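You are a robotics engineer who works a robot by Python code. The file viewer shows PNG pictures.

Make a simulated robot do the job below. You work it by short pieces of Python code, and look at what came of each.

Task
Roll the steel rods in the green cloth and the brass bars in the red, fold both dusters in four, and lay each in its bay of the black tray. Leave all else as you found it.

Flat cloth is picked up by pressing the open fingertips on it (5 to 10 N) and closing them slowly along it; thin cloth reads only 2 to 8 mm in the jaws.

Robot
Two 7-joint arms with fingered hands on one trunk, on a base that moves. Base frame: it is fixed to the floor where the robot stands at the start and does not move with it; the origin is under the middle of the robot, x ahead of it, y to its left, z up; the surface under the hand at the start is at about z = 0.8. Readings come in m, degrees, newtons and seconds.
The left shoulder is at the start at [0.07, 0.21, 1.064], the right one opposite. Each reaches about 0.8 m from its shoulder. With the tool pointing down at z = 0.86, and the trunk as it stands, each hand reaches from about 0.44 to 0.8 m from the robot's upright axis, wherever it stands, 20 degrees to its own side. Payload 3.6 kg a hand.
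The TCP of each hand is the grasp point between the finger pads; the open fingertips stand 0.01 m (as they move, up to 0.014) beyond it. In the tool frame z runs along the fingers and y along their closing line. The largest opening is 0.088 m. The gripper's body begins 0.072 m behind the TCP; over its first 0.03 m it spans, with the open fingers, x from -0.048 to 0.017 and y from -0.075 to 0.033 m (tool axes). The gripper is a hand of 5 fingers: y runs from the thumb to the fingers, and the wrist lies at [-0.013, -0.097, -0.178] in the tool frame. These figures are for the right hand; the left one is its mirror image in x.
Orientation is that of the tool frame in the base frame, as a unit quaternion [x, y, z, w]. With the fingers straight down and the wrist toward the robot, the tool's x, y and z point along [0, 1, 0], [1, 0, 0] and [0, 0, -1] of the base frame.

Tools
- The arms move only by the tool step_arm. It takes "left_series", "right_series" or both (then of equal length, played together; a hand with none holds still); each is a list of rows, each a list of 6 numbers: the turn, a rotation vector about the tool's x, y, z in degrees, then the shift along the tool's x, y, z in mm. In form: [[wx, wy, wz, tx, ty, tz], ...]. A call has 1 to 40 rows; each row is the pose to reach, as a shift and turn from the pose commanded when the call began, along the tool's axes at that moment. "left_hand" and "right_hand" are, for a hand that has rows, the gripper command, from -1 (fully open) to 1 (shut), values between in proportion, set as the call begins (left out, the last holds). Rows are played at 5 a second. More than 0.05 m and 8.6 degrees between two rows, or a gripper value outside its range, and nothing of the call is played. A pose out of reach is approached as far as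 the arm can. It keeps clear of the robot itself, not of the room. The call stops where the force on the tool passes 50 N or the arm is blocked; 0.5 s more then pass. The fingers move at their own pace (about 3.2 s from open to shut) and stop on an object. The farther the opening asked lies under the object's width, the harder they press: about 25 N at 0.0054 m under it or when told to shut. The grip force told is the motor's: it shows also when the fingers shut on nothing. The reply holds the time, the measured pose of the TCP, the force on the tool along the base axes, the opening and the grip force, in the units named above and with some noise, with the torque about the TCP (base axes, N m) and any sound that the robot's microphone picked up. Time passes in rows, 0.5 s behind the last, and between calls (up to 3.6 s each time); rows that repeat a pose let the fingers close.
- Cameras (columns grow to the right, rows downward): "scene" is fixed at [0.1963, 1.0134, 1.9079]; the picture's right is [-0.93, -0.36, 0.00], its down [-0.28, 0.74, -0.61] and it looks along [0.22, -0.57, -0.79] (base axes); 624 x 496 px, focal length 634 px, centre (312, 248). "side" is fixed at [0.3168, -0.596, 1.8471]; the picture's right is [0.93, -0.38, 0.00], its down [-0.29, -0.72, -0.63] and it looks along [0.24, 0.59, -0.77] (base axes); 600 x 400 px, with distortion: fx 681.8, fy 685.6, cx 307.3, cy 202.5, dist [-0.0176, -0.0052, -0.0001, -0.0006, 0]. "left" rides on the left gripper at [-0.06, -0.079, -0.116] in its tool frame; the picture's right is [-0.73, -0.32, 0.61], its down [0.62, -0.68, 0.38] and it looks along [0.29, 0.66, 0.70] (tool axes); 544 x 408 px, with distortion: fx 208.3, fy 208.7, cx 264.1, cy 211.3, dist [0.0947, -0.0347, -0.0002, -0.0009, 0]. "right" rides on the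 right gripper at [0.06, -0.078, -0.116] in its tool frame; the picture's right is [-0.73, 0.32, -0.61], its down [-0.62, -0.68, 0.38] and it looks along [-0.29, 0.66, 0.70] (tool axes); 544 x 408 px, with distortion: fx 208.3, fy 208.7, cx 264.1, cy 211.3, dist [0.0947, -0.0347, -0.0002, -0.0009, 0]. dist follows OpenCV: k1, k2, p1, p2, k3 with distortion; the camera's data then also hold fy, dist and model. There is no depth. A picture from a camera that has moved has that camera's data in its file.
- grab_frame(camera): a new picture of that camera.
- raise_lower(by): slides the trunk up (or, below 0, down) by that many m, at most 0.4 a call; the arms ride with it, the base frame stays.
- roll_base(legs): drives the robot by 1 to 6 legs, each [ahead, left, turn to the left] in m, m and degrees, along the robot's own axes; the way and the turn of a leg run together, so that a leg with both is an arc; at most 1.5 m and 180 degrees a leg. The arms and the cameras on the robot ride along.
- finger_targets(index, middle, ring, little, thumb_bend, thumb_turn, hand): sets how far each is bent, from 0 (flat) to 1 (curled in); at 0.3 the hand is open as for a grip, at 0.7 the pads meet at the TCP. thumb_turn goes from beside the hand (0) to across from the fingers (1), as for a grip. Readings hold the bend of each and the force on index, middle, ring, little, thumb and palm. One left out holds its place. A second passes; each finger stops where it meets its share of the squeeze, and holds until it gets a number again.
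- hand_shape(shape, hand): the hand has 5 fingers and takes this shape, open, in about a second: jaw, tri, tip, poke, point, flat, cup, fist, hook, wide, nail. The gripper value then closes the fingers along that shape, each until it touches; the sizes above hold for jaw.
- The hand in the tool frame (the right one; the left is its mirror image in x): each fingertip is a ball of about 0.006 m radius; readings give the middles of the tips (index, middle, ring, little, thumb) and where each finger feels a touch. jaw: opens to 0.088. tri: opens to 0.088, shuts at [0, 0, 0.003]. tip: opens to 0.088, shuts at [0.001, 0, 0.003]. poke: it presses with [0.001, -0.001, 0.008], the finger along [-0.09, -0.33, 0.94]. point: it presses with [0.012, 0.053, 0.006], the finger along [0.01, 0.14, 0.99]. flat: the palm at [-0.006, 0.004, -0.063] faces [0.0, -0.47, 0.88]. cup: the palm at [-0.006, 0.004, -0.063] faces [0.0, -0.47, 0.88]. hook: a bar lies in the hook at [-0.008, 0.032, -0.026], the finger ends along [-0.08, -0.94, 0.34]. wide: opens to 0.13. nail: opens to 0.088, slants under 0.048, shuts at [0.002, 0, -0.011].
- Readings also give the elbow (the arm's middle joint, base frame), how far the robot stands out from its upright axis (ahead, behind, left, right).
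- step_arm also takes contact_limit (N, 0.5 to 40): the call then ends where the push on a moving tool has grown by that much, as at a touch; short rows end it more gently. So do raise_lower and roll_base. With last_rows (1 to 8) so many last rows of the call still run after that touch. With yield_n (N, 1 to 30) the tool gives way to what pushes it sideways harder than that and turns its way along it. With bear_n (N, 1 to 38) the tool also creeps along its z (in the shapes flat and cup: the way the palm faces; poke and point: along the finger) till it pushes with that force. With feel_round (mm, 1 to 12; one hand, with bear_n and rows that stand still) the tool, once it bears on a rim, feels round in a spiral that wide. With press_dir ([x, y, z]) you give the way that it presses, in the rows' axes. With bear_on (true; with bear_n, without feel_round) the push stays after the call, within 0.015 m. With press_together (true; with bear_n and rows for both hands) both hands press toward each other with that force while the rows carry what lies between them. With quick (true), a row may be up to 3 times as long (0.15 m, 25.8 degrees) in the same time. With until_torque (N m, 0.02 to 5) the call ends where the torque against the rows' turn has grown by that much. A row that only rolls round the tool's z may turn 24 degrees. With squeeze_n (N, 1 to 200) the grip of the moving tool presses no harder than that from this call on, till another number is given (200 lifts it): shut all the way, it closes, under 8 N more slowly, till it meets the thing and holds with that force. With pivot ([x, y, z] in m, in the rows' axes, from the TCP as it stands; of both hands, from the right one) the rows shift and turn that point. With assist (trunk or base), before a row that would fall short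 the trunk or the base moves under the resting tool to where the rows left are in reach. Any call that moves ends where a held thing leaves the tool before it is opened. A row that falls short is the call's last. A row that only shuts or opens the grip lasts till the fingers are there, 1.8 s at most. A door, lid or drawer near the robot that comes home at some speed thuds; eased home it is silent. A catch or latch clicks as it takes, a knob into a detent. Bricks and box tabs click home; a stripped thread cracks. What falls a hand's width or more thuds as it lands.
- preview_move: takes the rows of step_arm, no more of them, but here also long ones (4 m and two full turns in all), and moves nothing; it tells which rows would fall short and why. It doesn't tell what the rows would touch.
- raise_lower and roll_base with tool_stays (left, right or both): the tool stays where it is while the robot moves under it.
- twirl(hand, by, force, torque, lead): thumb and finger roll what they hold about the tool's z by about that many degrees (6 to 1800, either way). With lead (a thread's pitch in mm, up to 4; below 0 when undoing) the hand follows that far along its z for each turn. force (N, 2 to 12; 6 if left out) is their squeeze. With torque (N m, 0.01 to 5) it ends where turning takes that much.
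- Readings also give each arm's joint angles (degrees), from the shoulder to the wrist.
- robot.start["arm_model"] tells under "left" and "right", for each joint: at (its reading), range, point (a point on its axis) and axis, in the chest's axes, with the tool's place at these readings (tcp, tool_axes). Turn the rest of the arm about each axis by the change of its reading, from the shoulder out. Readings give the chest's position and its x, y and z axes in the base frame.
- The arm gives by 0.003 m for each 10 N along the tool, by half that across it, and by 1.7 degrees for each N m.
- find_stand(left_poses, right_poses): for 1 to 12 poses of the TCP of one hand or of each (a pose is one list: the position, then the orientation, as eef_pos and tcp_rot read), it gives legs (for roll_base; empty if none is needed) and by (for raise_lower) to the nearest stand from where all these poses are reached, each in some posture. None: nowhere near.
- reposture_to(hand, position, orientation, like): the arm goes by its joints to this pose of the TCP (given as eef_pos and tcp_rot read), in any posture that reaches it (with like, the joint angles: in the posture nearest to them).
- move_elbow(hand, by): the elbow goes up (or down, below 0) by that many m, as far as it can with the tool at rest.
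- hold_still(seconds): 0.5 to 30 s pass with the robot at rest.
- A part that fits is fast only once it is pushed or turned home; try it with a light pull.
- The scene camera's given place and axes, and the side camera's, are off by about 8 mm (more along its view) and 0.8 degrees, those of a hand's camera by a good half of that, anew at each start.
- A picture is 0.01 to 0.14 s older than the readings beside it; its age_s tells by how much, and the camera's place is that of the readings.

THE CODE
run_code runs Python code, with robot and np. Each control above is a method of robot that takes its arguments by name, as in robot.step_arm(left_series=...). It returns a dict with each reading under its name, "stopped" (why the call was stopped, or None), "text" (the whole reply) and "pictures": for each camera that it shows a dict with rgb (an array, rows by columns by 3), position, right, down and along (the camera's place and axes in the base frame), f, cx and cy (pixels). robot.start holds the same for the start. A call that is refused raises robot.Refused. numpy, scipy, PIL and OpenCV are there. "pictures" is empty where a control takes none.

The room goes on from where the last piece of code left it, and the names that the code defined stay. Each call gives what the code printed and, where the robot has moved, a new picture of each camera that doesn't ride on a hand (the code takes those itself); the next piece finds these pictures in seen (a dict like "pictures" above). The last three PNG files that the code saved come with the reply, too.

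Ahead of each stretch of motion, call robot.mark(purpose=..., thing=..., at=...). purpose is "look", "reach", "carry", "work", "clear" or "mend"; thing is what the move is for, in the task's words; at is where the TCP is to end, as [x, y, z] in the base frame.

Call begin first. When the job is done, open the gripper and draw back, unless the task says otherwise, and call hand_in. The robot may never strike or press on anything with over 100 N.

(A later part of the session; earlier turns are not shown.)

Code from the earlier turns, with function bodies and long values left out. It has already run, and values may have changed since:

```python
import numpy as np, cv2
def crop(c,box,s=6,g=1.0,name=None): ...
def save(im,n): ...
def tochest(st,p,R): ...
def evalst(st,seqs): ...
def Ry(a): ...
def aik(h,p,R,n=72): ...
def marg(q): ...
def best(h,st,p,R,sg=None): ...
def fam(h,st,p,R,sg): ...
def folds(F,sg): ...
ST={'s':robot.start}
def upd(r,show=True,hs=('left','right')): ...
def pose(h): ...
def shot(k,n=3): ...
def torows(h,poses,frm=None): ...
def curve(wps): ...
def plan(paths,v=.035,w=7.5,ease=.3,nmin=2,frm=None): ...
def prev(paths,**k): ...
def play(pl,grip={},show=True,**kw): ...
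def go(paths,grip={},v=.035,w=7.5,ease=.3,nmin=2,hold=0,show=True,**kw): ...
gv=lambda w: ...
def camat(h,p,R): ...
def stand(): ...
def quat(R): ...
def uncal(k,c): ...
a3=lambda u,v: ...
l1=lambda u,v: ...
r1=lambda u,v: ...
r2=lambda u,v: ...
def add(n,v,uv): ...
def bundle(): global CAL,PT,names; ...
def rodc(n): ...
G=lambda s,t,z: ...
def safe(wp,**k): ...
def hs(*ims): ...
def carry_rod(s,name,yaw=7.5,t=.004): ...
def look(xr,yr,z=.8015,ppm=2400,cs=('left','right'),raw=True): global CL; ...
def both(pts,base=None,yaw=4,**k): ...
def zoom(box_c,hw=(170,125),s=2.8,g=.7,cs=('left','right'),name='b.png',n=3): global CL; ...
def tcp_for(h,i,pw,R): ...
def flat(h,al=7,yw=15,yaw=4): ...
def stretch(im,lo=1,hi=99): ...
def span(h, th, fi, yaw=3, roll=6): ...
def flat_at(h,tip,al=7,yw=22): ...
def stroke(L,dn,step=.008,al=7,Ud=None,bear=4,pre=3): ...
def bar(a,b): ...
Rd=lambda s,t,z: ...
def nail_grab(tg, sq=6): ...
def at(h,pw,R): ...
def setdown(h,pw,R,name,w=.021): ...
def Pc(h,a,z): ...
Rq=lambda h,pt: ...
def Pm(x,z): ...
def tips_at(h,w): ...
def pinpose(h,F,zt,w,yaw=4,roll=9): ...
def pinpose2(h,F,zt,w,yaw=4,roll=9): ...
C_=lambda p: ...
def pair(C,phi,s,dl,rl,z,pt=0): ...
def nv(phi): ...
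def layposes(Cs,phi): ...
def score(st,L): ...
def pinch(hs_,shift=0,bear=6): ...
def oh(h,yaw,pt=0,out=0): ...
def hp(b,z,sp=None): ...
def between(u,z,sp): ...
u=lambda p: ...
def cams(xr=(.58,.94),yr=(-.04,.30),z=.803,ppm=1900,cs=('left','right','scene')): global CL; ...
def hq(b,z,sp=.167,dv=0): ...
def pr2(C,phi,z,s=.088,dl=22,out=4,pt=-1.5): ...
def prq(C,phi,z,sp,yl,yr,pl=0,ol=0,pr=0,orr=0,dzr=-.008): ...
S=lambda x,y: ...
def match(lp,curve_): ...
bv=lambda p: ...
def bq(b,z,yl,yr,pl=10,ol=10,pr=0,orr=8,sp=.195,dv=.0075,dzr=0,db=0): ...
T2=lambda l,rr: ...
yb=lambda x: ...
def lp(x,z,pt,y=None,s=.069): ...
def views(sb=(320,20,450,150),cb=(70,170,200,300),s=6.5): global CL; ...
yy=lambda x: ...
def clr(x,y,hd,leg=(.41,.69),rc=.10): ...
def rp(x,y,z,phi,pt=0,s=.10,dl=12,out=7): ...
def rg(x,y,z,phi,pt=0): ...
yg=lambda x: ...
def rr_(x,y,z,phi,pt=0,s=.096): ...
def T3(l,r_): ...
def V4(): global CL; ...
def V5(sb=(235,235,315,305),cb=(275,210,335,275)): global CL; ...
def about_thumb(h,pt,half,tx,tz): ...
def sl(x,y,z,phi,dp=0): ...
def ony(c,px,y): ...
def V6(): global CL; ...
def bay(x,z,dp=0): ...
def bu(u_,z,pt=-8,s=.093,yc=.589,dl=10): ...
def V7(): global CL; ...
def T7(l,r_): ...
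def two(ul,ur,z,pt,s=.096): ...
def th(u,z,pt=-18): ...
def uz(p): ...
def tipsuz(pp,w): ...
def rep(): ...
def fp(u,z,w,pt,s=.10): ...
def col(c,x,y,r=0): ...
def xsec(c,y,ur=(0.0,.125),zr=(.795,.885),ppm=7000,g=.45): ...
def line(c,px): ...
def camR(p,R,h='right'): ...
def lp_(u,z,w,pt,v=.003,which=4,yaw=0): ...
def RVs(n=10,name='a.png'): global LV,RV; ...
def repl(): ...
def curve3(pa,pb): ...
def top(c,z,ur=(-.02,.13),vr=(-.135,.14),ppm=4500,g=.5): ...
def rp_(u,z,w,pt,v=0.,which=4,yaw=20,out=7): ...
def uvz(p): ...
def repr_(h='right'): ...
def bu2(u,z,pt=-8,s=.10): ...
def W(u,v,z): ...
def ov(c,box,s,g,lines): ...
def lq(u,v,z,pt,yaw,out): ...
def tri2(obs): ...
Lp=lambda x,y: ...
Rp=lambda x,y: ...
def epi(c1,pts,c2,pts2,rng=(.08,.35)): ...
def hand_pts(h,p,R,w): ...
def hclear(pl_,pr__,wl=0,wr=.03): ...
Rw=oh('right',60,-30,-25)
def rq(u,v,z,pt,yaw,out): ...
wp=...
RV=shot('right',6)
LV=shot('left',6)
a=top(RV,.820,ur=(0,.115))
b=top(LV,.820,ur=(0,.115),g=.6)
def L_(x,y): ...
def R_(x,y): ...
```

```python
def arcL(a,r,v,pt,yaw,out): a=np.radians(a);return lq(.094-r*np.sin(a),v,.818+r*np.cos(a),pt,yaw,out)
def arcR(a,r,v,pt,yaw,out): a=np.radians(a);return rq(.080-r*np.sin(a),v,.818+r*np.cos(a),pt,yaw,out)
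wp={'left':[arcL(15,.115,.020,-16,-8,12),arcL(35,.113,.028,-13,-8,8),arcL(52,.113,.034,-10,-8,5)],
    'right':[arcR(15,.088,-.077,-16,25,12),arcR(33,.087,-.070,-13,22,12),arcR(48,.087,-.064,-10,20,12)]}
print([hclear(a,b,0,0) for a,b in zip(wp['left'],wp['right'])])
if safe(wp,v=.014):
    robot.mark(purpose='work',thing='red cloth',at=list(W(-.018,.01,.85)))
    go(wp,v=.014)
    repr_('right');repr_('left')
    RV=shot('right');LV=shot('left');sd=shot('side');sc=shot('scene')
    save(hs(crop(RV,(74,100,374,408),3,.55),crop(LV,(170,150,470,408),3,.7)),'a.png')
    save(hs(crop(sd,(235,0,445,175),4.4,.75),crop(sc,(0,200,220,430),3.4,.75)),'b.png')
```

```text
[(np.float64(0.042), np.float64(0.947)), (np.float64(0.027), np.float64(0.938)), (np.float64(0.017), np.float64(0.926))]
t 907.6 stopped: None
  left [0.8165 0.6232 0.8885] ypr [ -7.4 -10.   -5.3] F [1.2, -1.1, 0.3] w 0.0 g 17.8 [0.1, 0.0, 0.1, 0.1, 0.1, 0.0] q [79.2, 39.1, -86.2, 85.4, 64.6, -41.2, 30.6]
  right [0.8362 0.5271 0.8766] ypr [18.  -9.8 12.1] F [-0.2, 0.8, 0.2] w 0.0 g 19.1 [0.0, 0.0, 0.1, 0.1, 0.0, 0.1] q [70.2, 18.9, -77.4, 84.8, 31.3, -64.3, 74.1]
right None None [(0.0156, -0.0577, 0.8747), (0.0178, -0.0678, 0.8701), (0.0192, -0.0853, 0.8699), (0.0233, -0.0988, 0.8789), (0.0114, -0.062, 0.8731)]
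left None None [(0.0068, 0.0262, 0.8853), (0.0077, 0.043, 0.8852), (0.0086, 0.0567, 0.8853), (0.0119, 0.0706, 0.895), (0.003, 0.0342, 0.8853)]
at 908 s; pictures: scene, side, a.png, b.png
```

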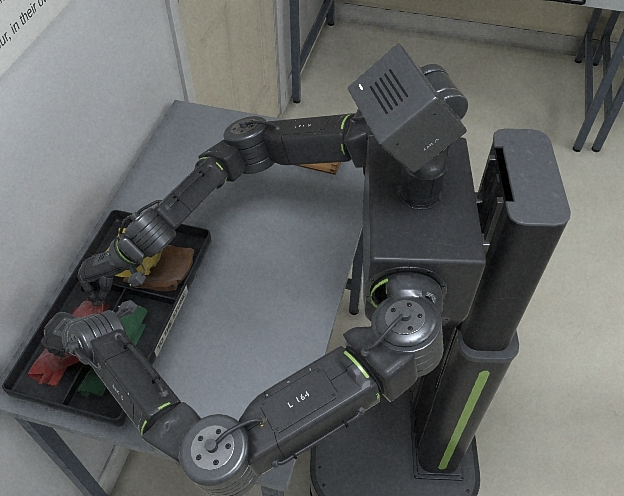

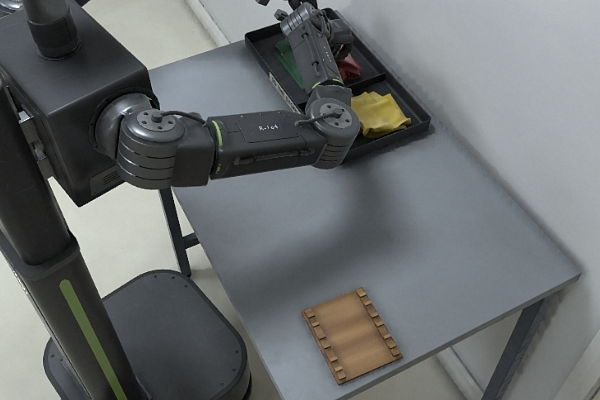

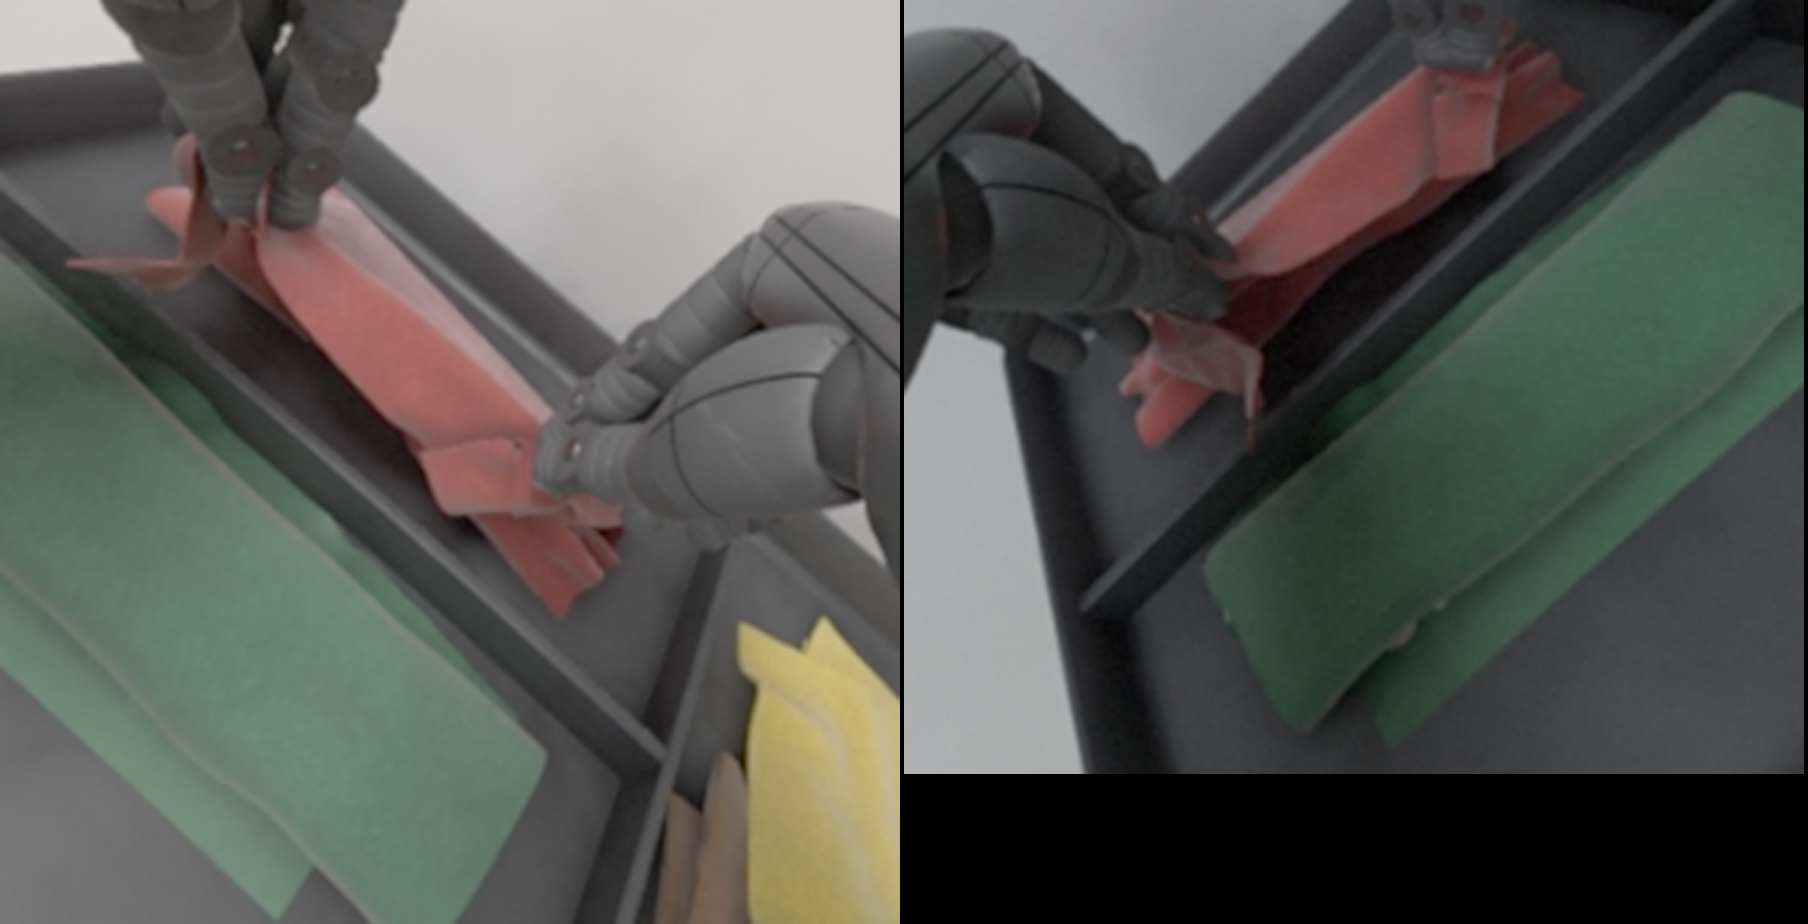

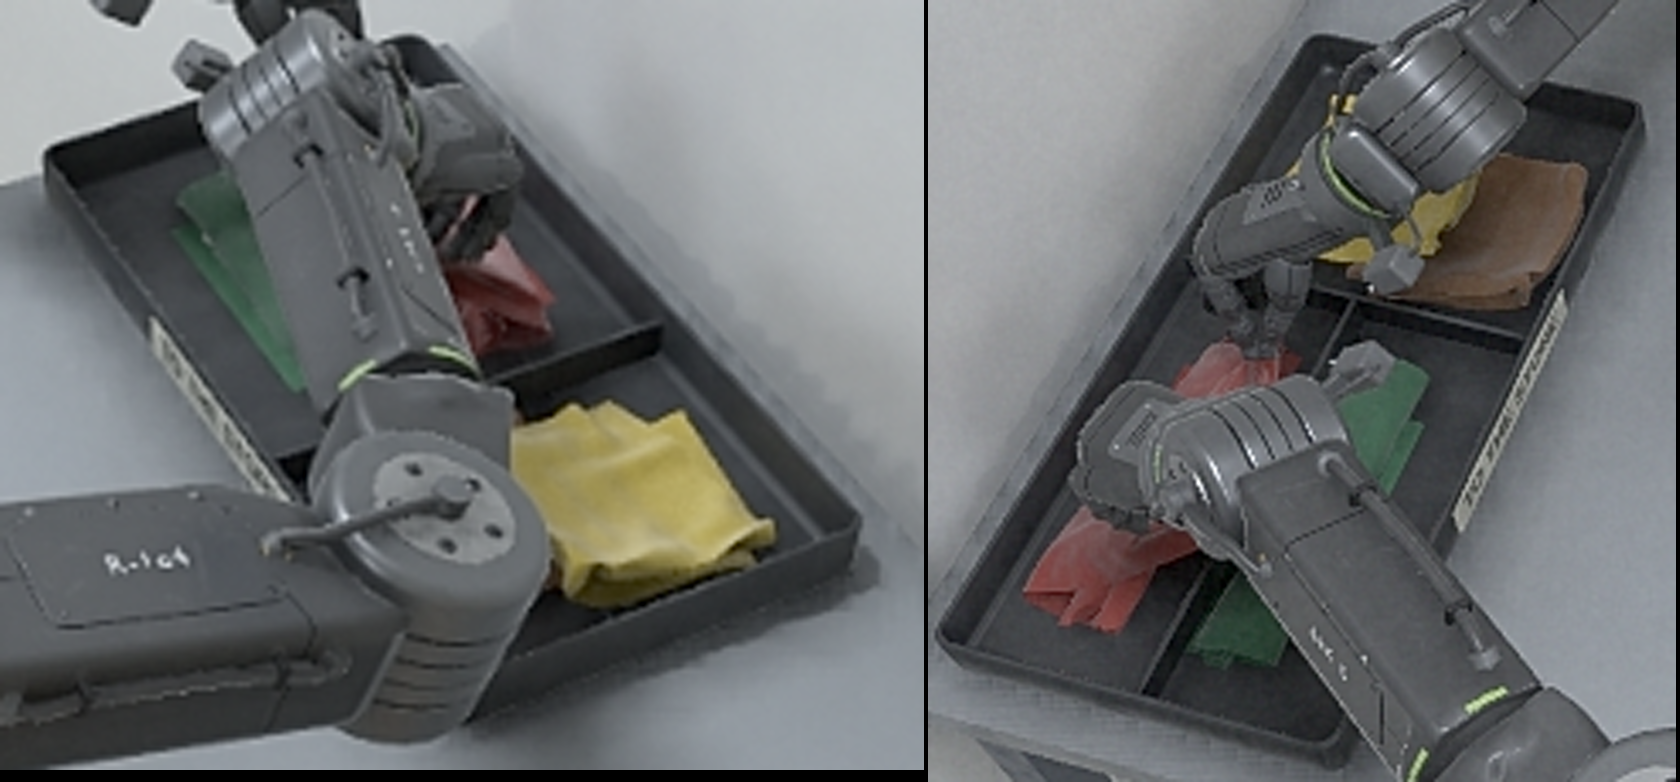

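```python
def L_(x,y): return np.array((x-904,y))/3+(170,150)
def R_(x,y): return np.array((x,y))/3+(74,100)
for n,l,r in [('left tip',(1250,448),(68,265)),('left knee a',(1262,350),(185,265)),('left knee b',(1260,410),(160,290)),('right corner',(1440,178),(422,452)),('right corner2',(1492,168),(445,512)),('hem mid',(1340,240),(340,365)),('lobe L',(1150,445),(150,205)),('lobe R',(1582,97),(562,615))]:
    print(n,tri2([(LV,L_(*l)),(RV,R_(*r))]))
save(hs(crop(RV,(84,120,204,230),7,.55),crop(LV,(230,215,330,315),7,.55)),'a.png')
```

```text
left tip ((-0.0163, 0.0538, 0.8504), array([ 0.4,  0.3,  0.2, -0.4]))
left knee a ((-0.0066, 0.0334, 0.864), array([-0.2, -0.2, -0.1,  0.2]))
left knee b ((0.0053, 0.0516, 0.8297), array([-0.7, -0.5, -0.4,  0.6]))
right corner ((0.0036, -0.0341, 0.8522), array([-0.8, -0.6, -0.4,  0.8]))
right corner2 ((0.0037, -0.0483, 0.8392), array([-0.6, -0.4, -0.3,  0.6]))
hem mid ((0.0084, -0.0027, 0.8538), array([ 1.2,  0.9,  0.7, -1.1]))
lobe L ((0.0467, 0.1031, 0.8015), array([ 0.4,  0.3,  0.2, -0.4]))
lobe R ((0.0276, -0.0987, 0.8017), array([-0.8, -0.5, -0.4,  0.8]))
at 908 s; pictures: a.png
```

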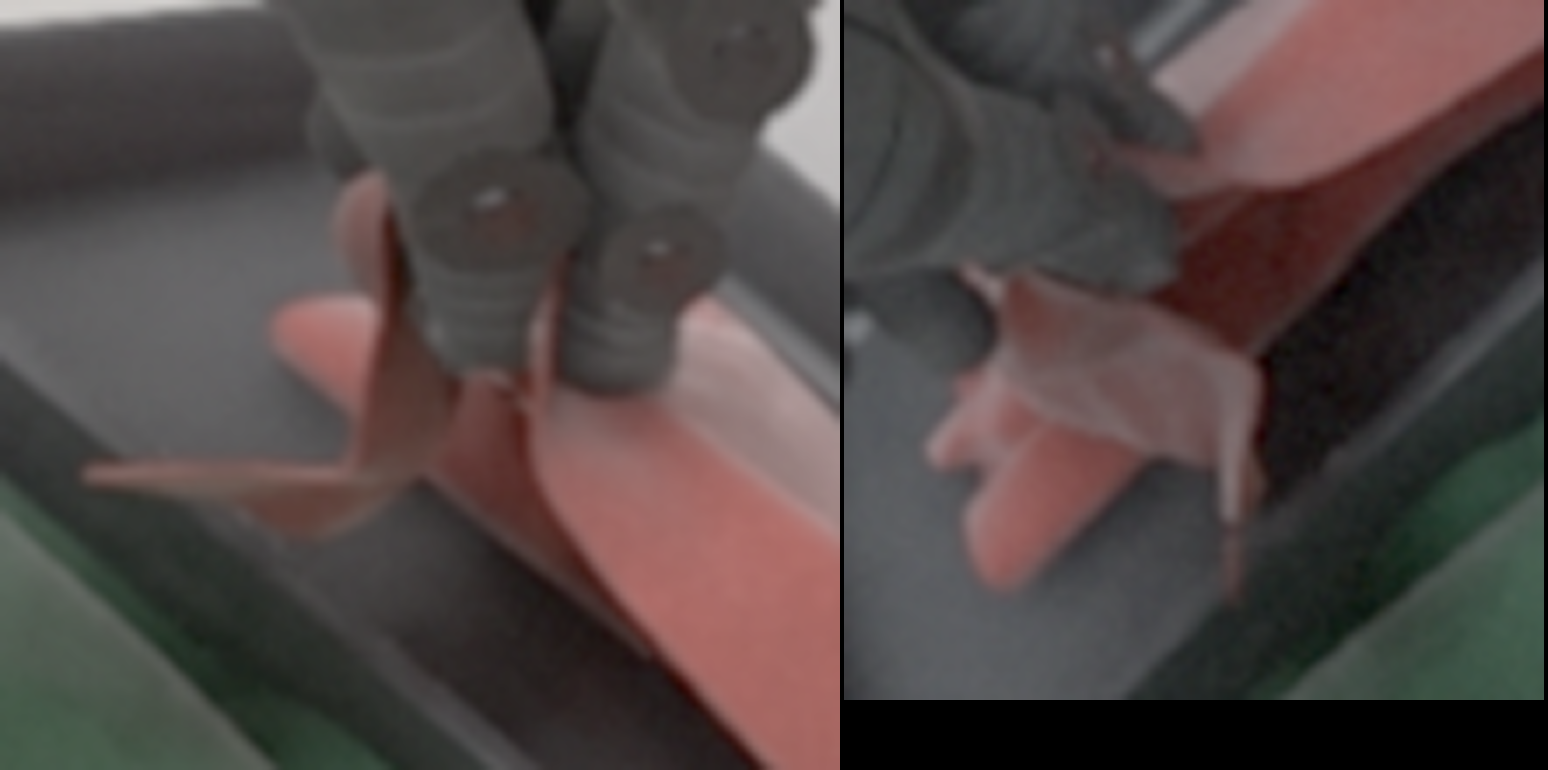

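```python
wp={'left':[lq(-.003,.026,.872,-11,-8,6),lq(-.006,.012,.858,-12,-7,7),lq(-.008,.003,.850,-13,-6,8)],
    'right':[rq(.008,-.072,.864,-11,19,12),rq(.003,-.085,.854,-12,17,11),rq(.000,-.093,.848,-13,16,10)]}
print([hclear(a,b,0,0) for a,b in zip(wp['left'],wp['right'])])
if safe(wp,v=.01):
    go(wp,v=.01)
    repr_('right');repr_('left')
    RV=shot('right');LV=shot('left');sd=shot('side');sc=shot('scene')
    save(hs(crop(RV,(74,100,374,408),3,.55),crop(LV,(170,150,470,408),3,.7)),'a.png')
    save(hs(crop(sd,(235,0,445,175),4.4,.75),crop(sc,(0,200,220,430),3.4,.75)),'b.png')
```

```text
[(np.float64(0.017), np.float64(0.913)), (np.float64(0.01), np.float64(0.902)), (np.float64(0.005), np.float64(0.895))]
t 913.3 stopped: None
  left [0.8067 0.5909 0.8499] ypr [ -4.1 -12.5  -8.2] F [0.3, -0.7, 0.7] w 0.0 g 17.7 [0.0, 0.0, 0.0, 0.1, 0.0, 0.1] q [73.0, 38.4, -86.2, 89.9, 49.7, -38.1, 46.2]
  right [0.8235 0.4962 0.8479] ypr [ 13.4 -12.6  10.3] F [0.1, 1.3, 0.1] w 0.0 g 18.1 [0.0, 0.0, 0.0, 0.0, 0.1, 0.0] q [65.5, 22.8, -79.0, 92.4, 21.2, -69.0, 82.3]
right None None [(0.0013, -0.0864, 0.846), (0.0023, -0.0978, 0.8416), (0.0021, -0.1153, 0.8418), (0.0045, -0.1289, 0.8513), (-0.0038, -0.0914, 0.8442)]
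left None None [(-0.0054, -0.0051, 0.8472), (-0.0053, 0.0116, 0.8462), (-0.0051, 0.0254, 0.8456), (-0.0028, 0.0399, 0.8545), (-0.0083, 0.0026, 0.8468)]
at 914 s; pictures: scene, side, a.png, b.png
```

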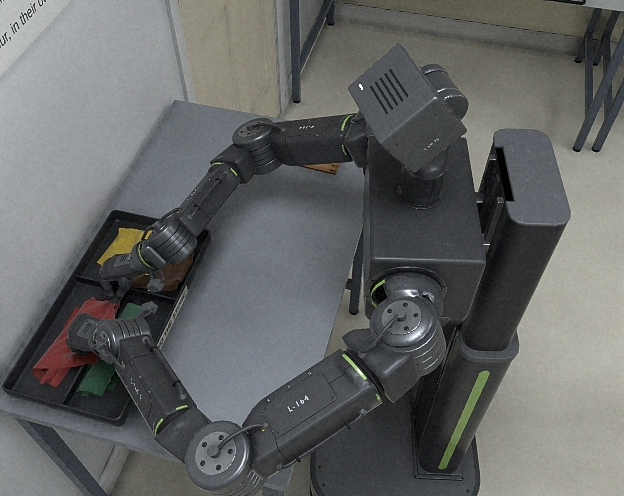

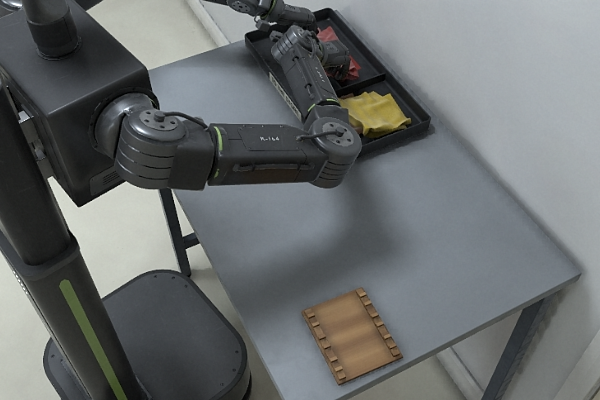

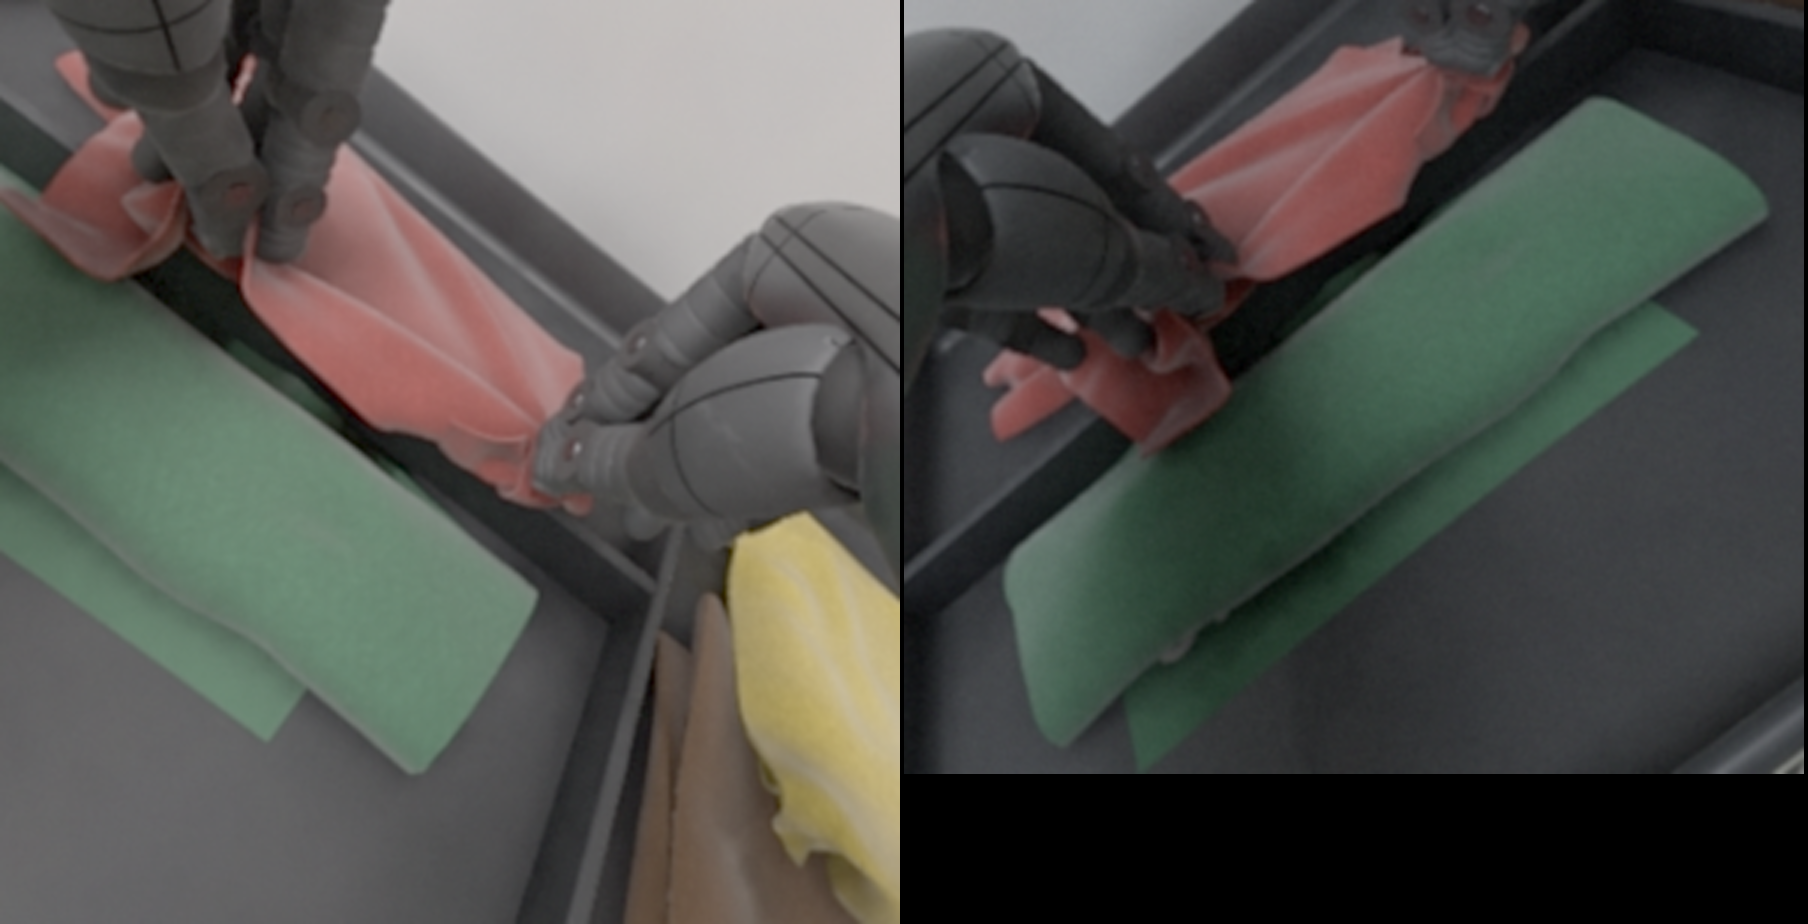

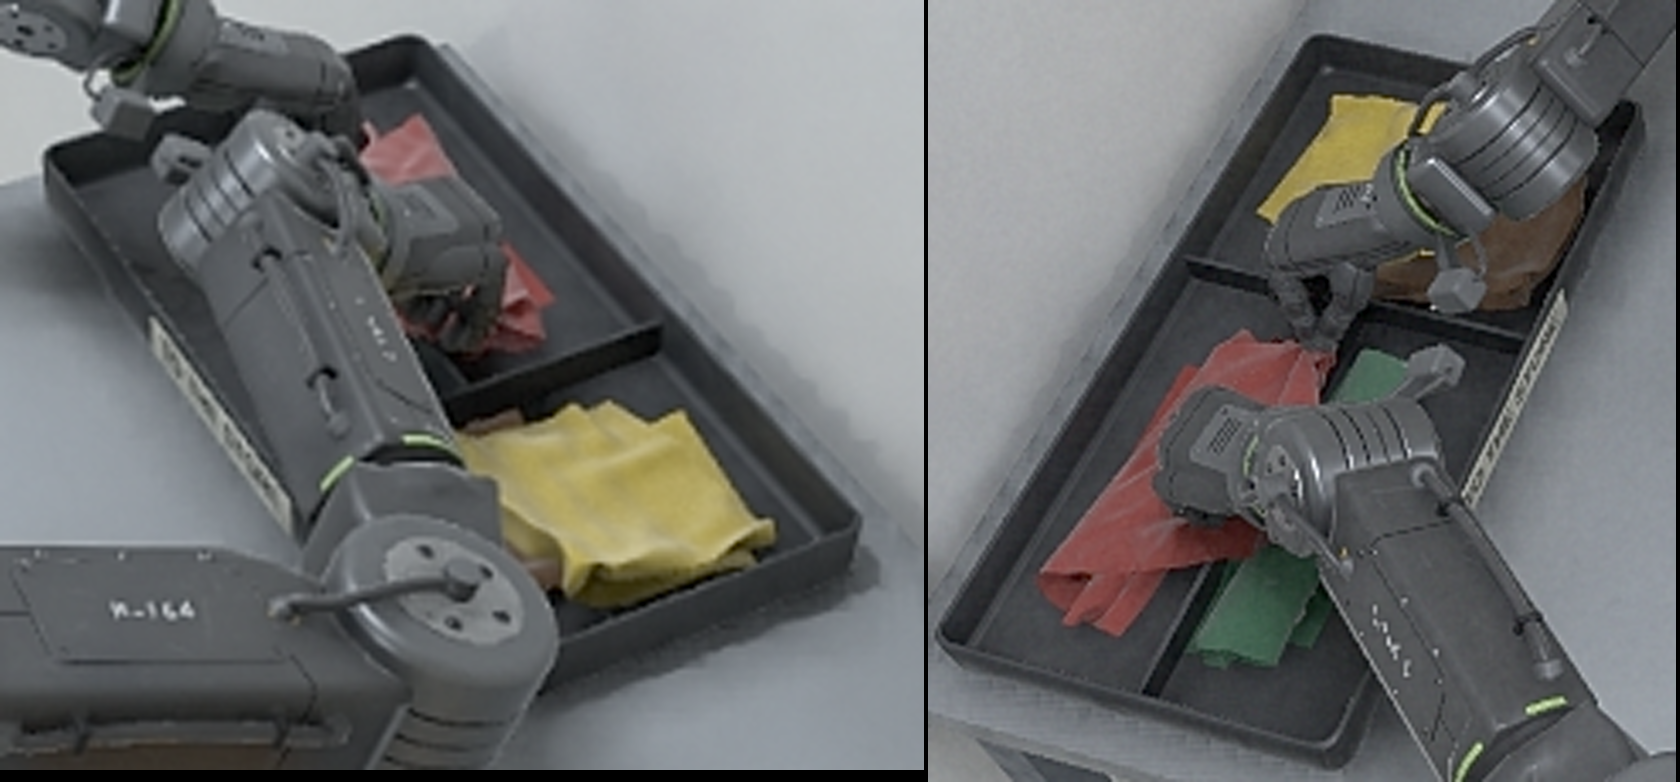

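```python
wp={'left':[lq(-.013,.016,.848,-13,-6,8)],'right':[rq(-.002,-.081,.846,-13,16,10)]}
go(wp,v=.006,show=False)
robot.mark(purpose='clear',thing='red cloth',at=list(W(.035,.038,.872)))
B=bu2(.035,.874,-10,s=.096)
print({h:uvz(B[h][0]) for h in B})
wp={'left':[lq(-.019,.016,.849,-13,-6,8),lq(-.024,.017,.853,-13,-6,8)],'right':[rq(-.008,-.081,.847,-13,16,10),rq(-.013,-.080,.851,-13,16,10)]}
go(wp,{'left':gv(.026),'right':gv(.026)},v=.004,nmin=5,show=False)
wp={'left':[lq(-.021,.022,.872,-12,-5,8),lq(.005,.032,.882,-11,-5,7),B['left']],'right':[rq(-.011,-.075,.870,-12,16,9),rq(.008,-.065,.880,-11,15,8),B['right']]}
if safe(wp,v=.015):
    robot.mark(purpose='reach',thing='red cloth',at=list(W(.05,.038,.83)))
    go(wp,v=.015)
RV=shot('right');LV=shot('left');sd=shot('side');sc=shot('scene')
save(hs(crop(RV,(74,100,374,408),3,.55),crop(LV,(170,150,470,408),3,.7)),'a.png')
save(np.vstack([top(RV,.824,ur=(-.04,.115)),top(LV,.824,ur=(-.04,.115),g=.6)]),'b.png')
```

```text
{'left': (0.0341, 0.038, 0.874), 'right': (0.0341, -0.058, 0.874)}
t 922.2 stopped: None
  left [0.8464 0.63   0.8737] ypr [ -3.6 -10.1  -7.4] F [0.0, -0.3, 0.0] w 0.0269 g 0.0 [0.1, 0.1, 0.1, 0.0, 0.0, 0.0] q [78.3, 33.9, -86.8, 75.1, 67.0, -38.0, 29.3]
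  right [0.8542 0.5343 0.8749] ypr [ 13.7 -10.3   7.1] F [-0.7, -0.7, 0.3] w 0.026 g 0.2 [0.0, 0.0, 0.0, 0.0, 0.1, 0.0] q [71.0, 12.9, -77.3, 76.7, 27.9, -69.2, 74.0]
at 922 s; pictures: scene, side, a.png, b.png
```

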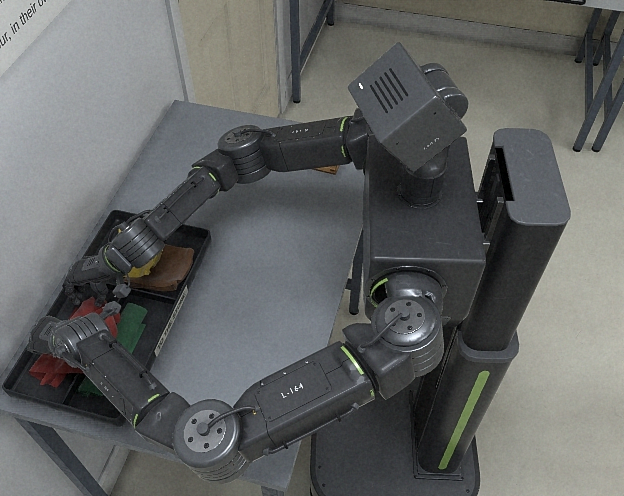

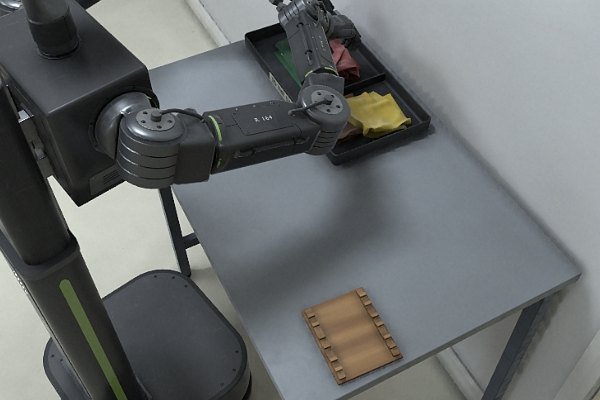

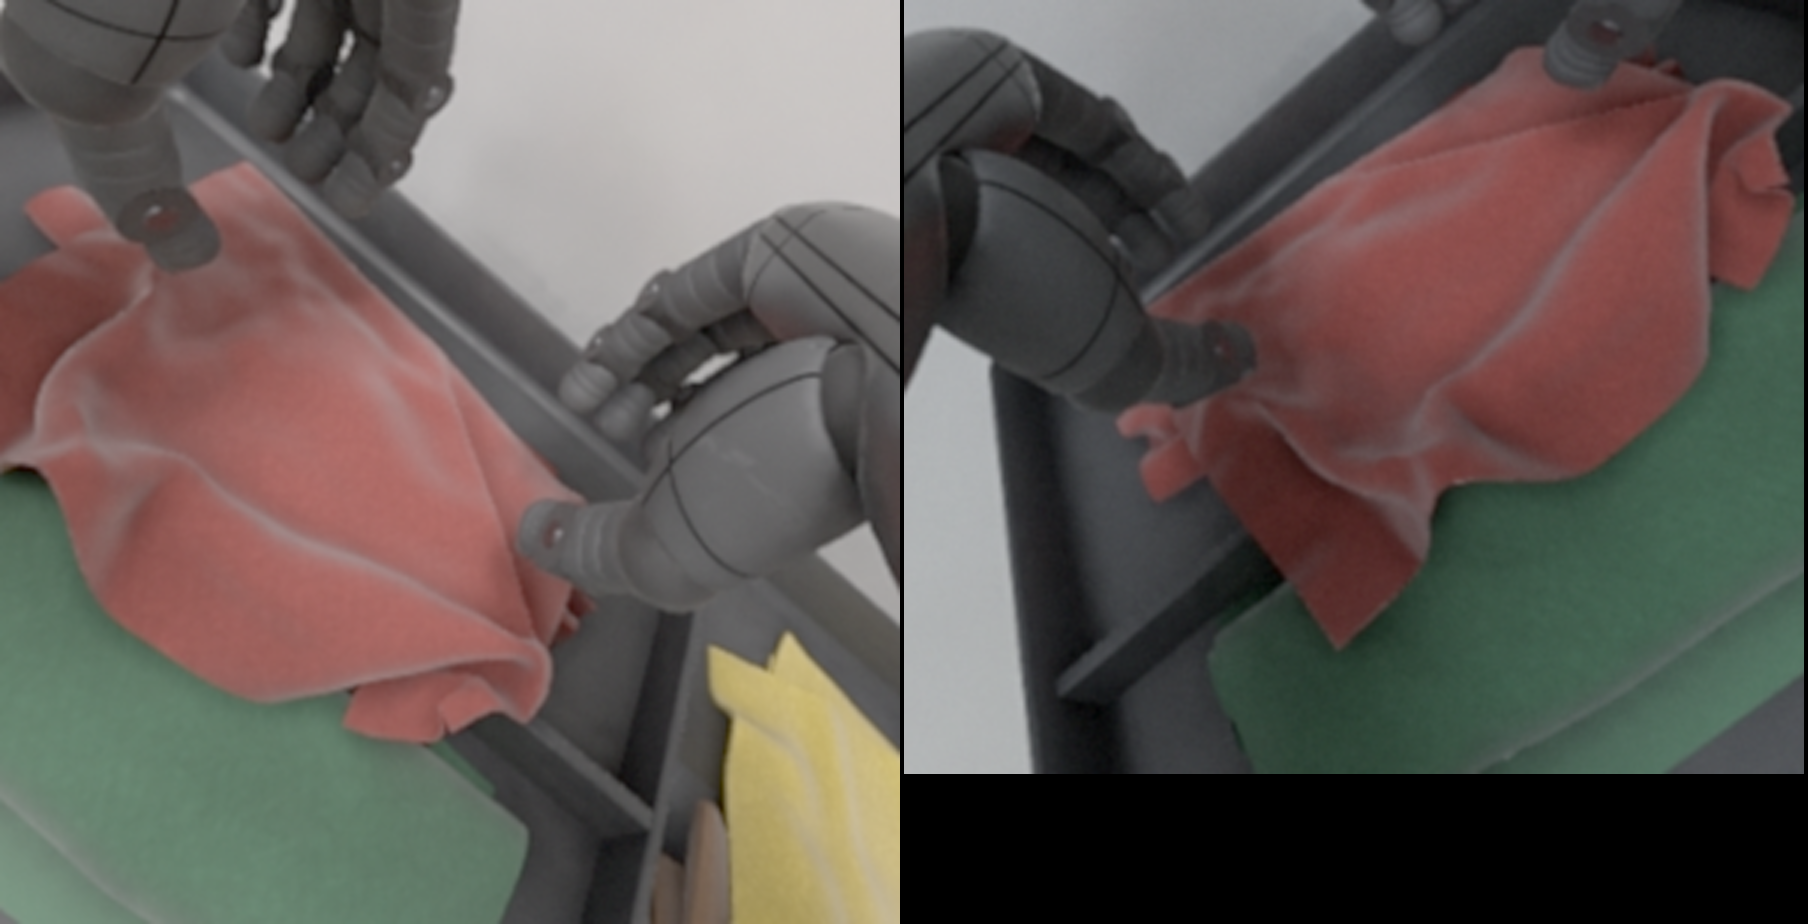

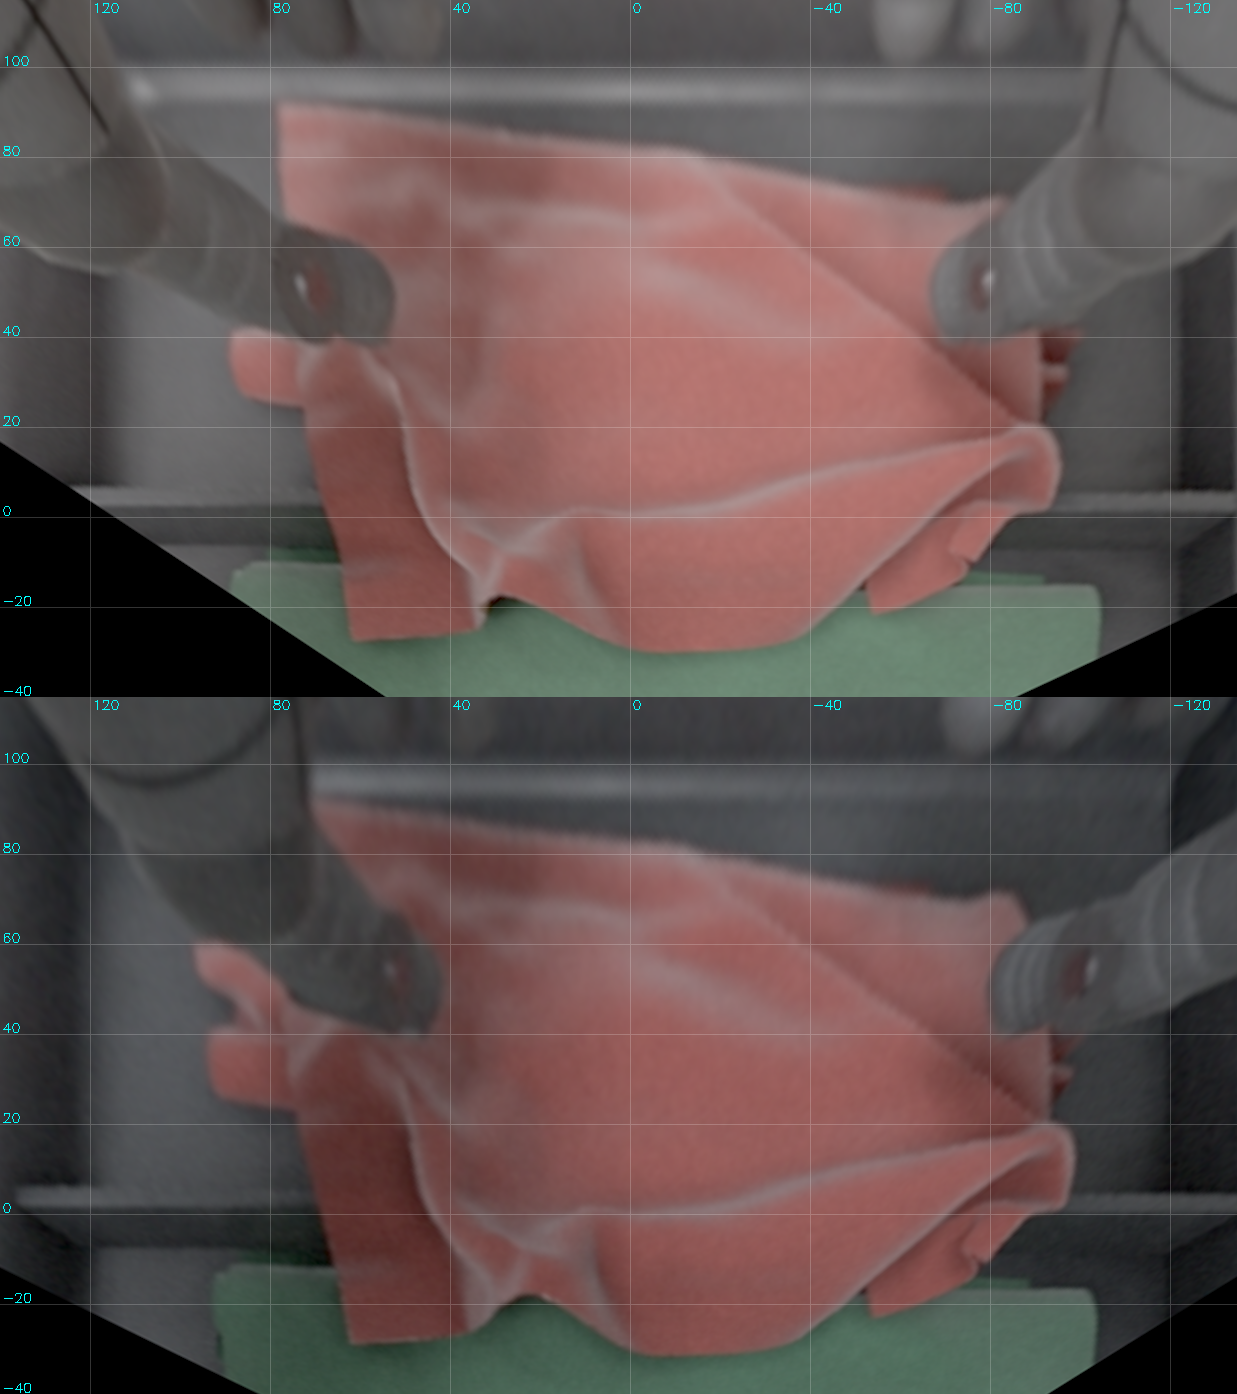

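```python
def L_(x,y): return np.array((x-904,y))/3+(170,150)
def R_(x,y): return np.array((x,y))/3+(74,100)
for h,l,r in [('right',(1603,28),(555,537)),('left',(1222,350),(157,217))]:
    q,e=tri2([(LV,L_(*l)),(RV,R_(*r))]);p,R=pose(h);print(h,q,e,(R.T@(W(*q)-p)).round(4),ST['s'][h+'_fingertips'])
for n,l,r in [('nose L',(1145,300),(247,163)),('nose R',(1540,48),(582,500)),('lobe L',(1157,500),(27,208)),('flap L',(1118,425),(70,188)),('R fold',(1720,82),(545,655)),('R corner',(1750,290),(345,722)),('hem mid',(1700,370),(270,700)),('hem mid2',(1585,472),(105,608)),('L pleat',(1422,560),(0,465)),('crease',(1365,165),(455,390)),('ridge',(1440,395),(180,455))]:
    print(n,tri2([(LV,L_(*l)),(RV,R_(*r))]))
RV=shot('right',8);LV=shot('left',8)
save(crop(RV,(150,100,330,350),4.5,.55),'a.png')
save(hs(crop(sd,(290,10,420,120),7,.7),crop(sc,(10,285,140,400),7,.7)),'b.png')
```

```text
right (0.0036, -0.059, 0.8846) [ 0.3  0.3  0.2 -0.4] [ 0.0053 -0.0278 -0.0144] [[0.0052, 0.0189, 0.0038], [-0.0095, 0.0193, 0.0035], [-0.0233, 0.0192, 0.0], [-0.0351, 0.0212, -0.0102], [0.0006, -0.0194, 0.0029]]
left (0.0081, 0.0378, 0.878) [ 0.  0.  0. -0.] [-0.0054 -0.0253 -0.0082] [[-0.0052, 0.0195, 0.0026], [0.0096, 0.019, 0.0034], [0.0233, 0.019, -0.0003], [0.0359, 0.0207, -0.0114], [0.0005, -0.0202, 0.0022]]
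nose L ((0.0601, 0.0573, 0.8546), array([ 0.7,  0.7,  0.5, -0.7]))
nose R ((0.0453, -0.0738, 0.848), array([-1.7, -1.7, -1.5,  2.1]))
lobe L ((0.0487, 0.1083, 0.7908), array([-0.3, -0.2, -0.2,  0.3]))
flap L ((0.0493, 0.0932, 0.8211), array([ 5.9,  5.7,  4. , -5.9]))
R fold ((0.0048, -0.082, 0.8465), array([-1. , -1. , -0.8,  1.2]))
R corner ((-0.0211, -0.0551, 0.8216), array([-1.5, -1.4, -1. ,  1.9]))
hem mid ((-0.0195, -0.0413, 0.7986), array([-2.1, -1.9, -1.2,  2.5]))
hem mid2 ((-0.0309, -0.0029, 0.8261), array([-1.5, -1.4, -0.9,  1.8]))
L pleat ((-0.0148, 0.0404, 0.7995), array([-3.6, -3.1, -2. ,  3.9]))
crease ((0.0802, -0.0259, 0.8157), array([ 0.8,  0.8,  0.6, -0.9]))
ridge ((-0.0063, 0.0089, 0.8373), array([-1.9, -1.8, -1.2,  2.2]))
at 922 s; pictures: a.png, b.png
```

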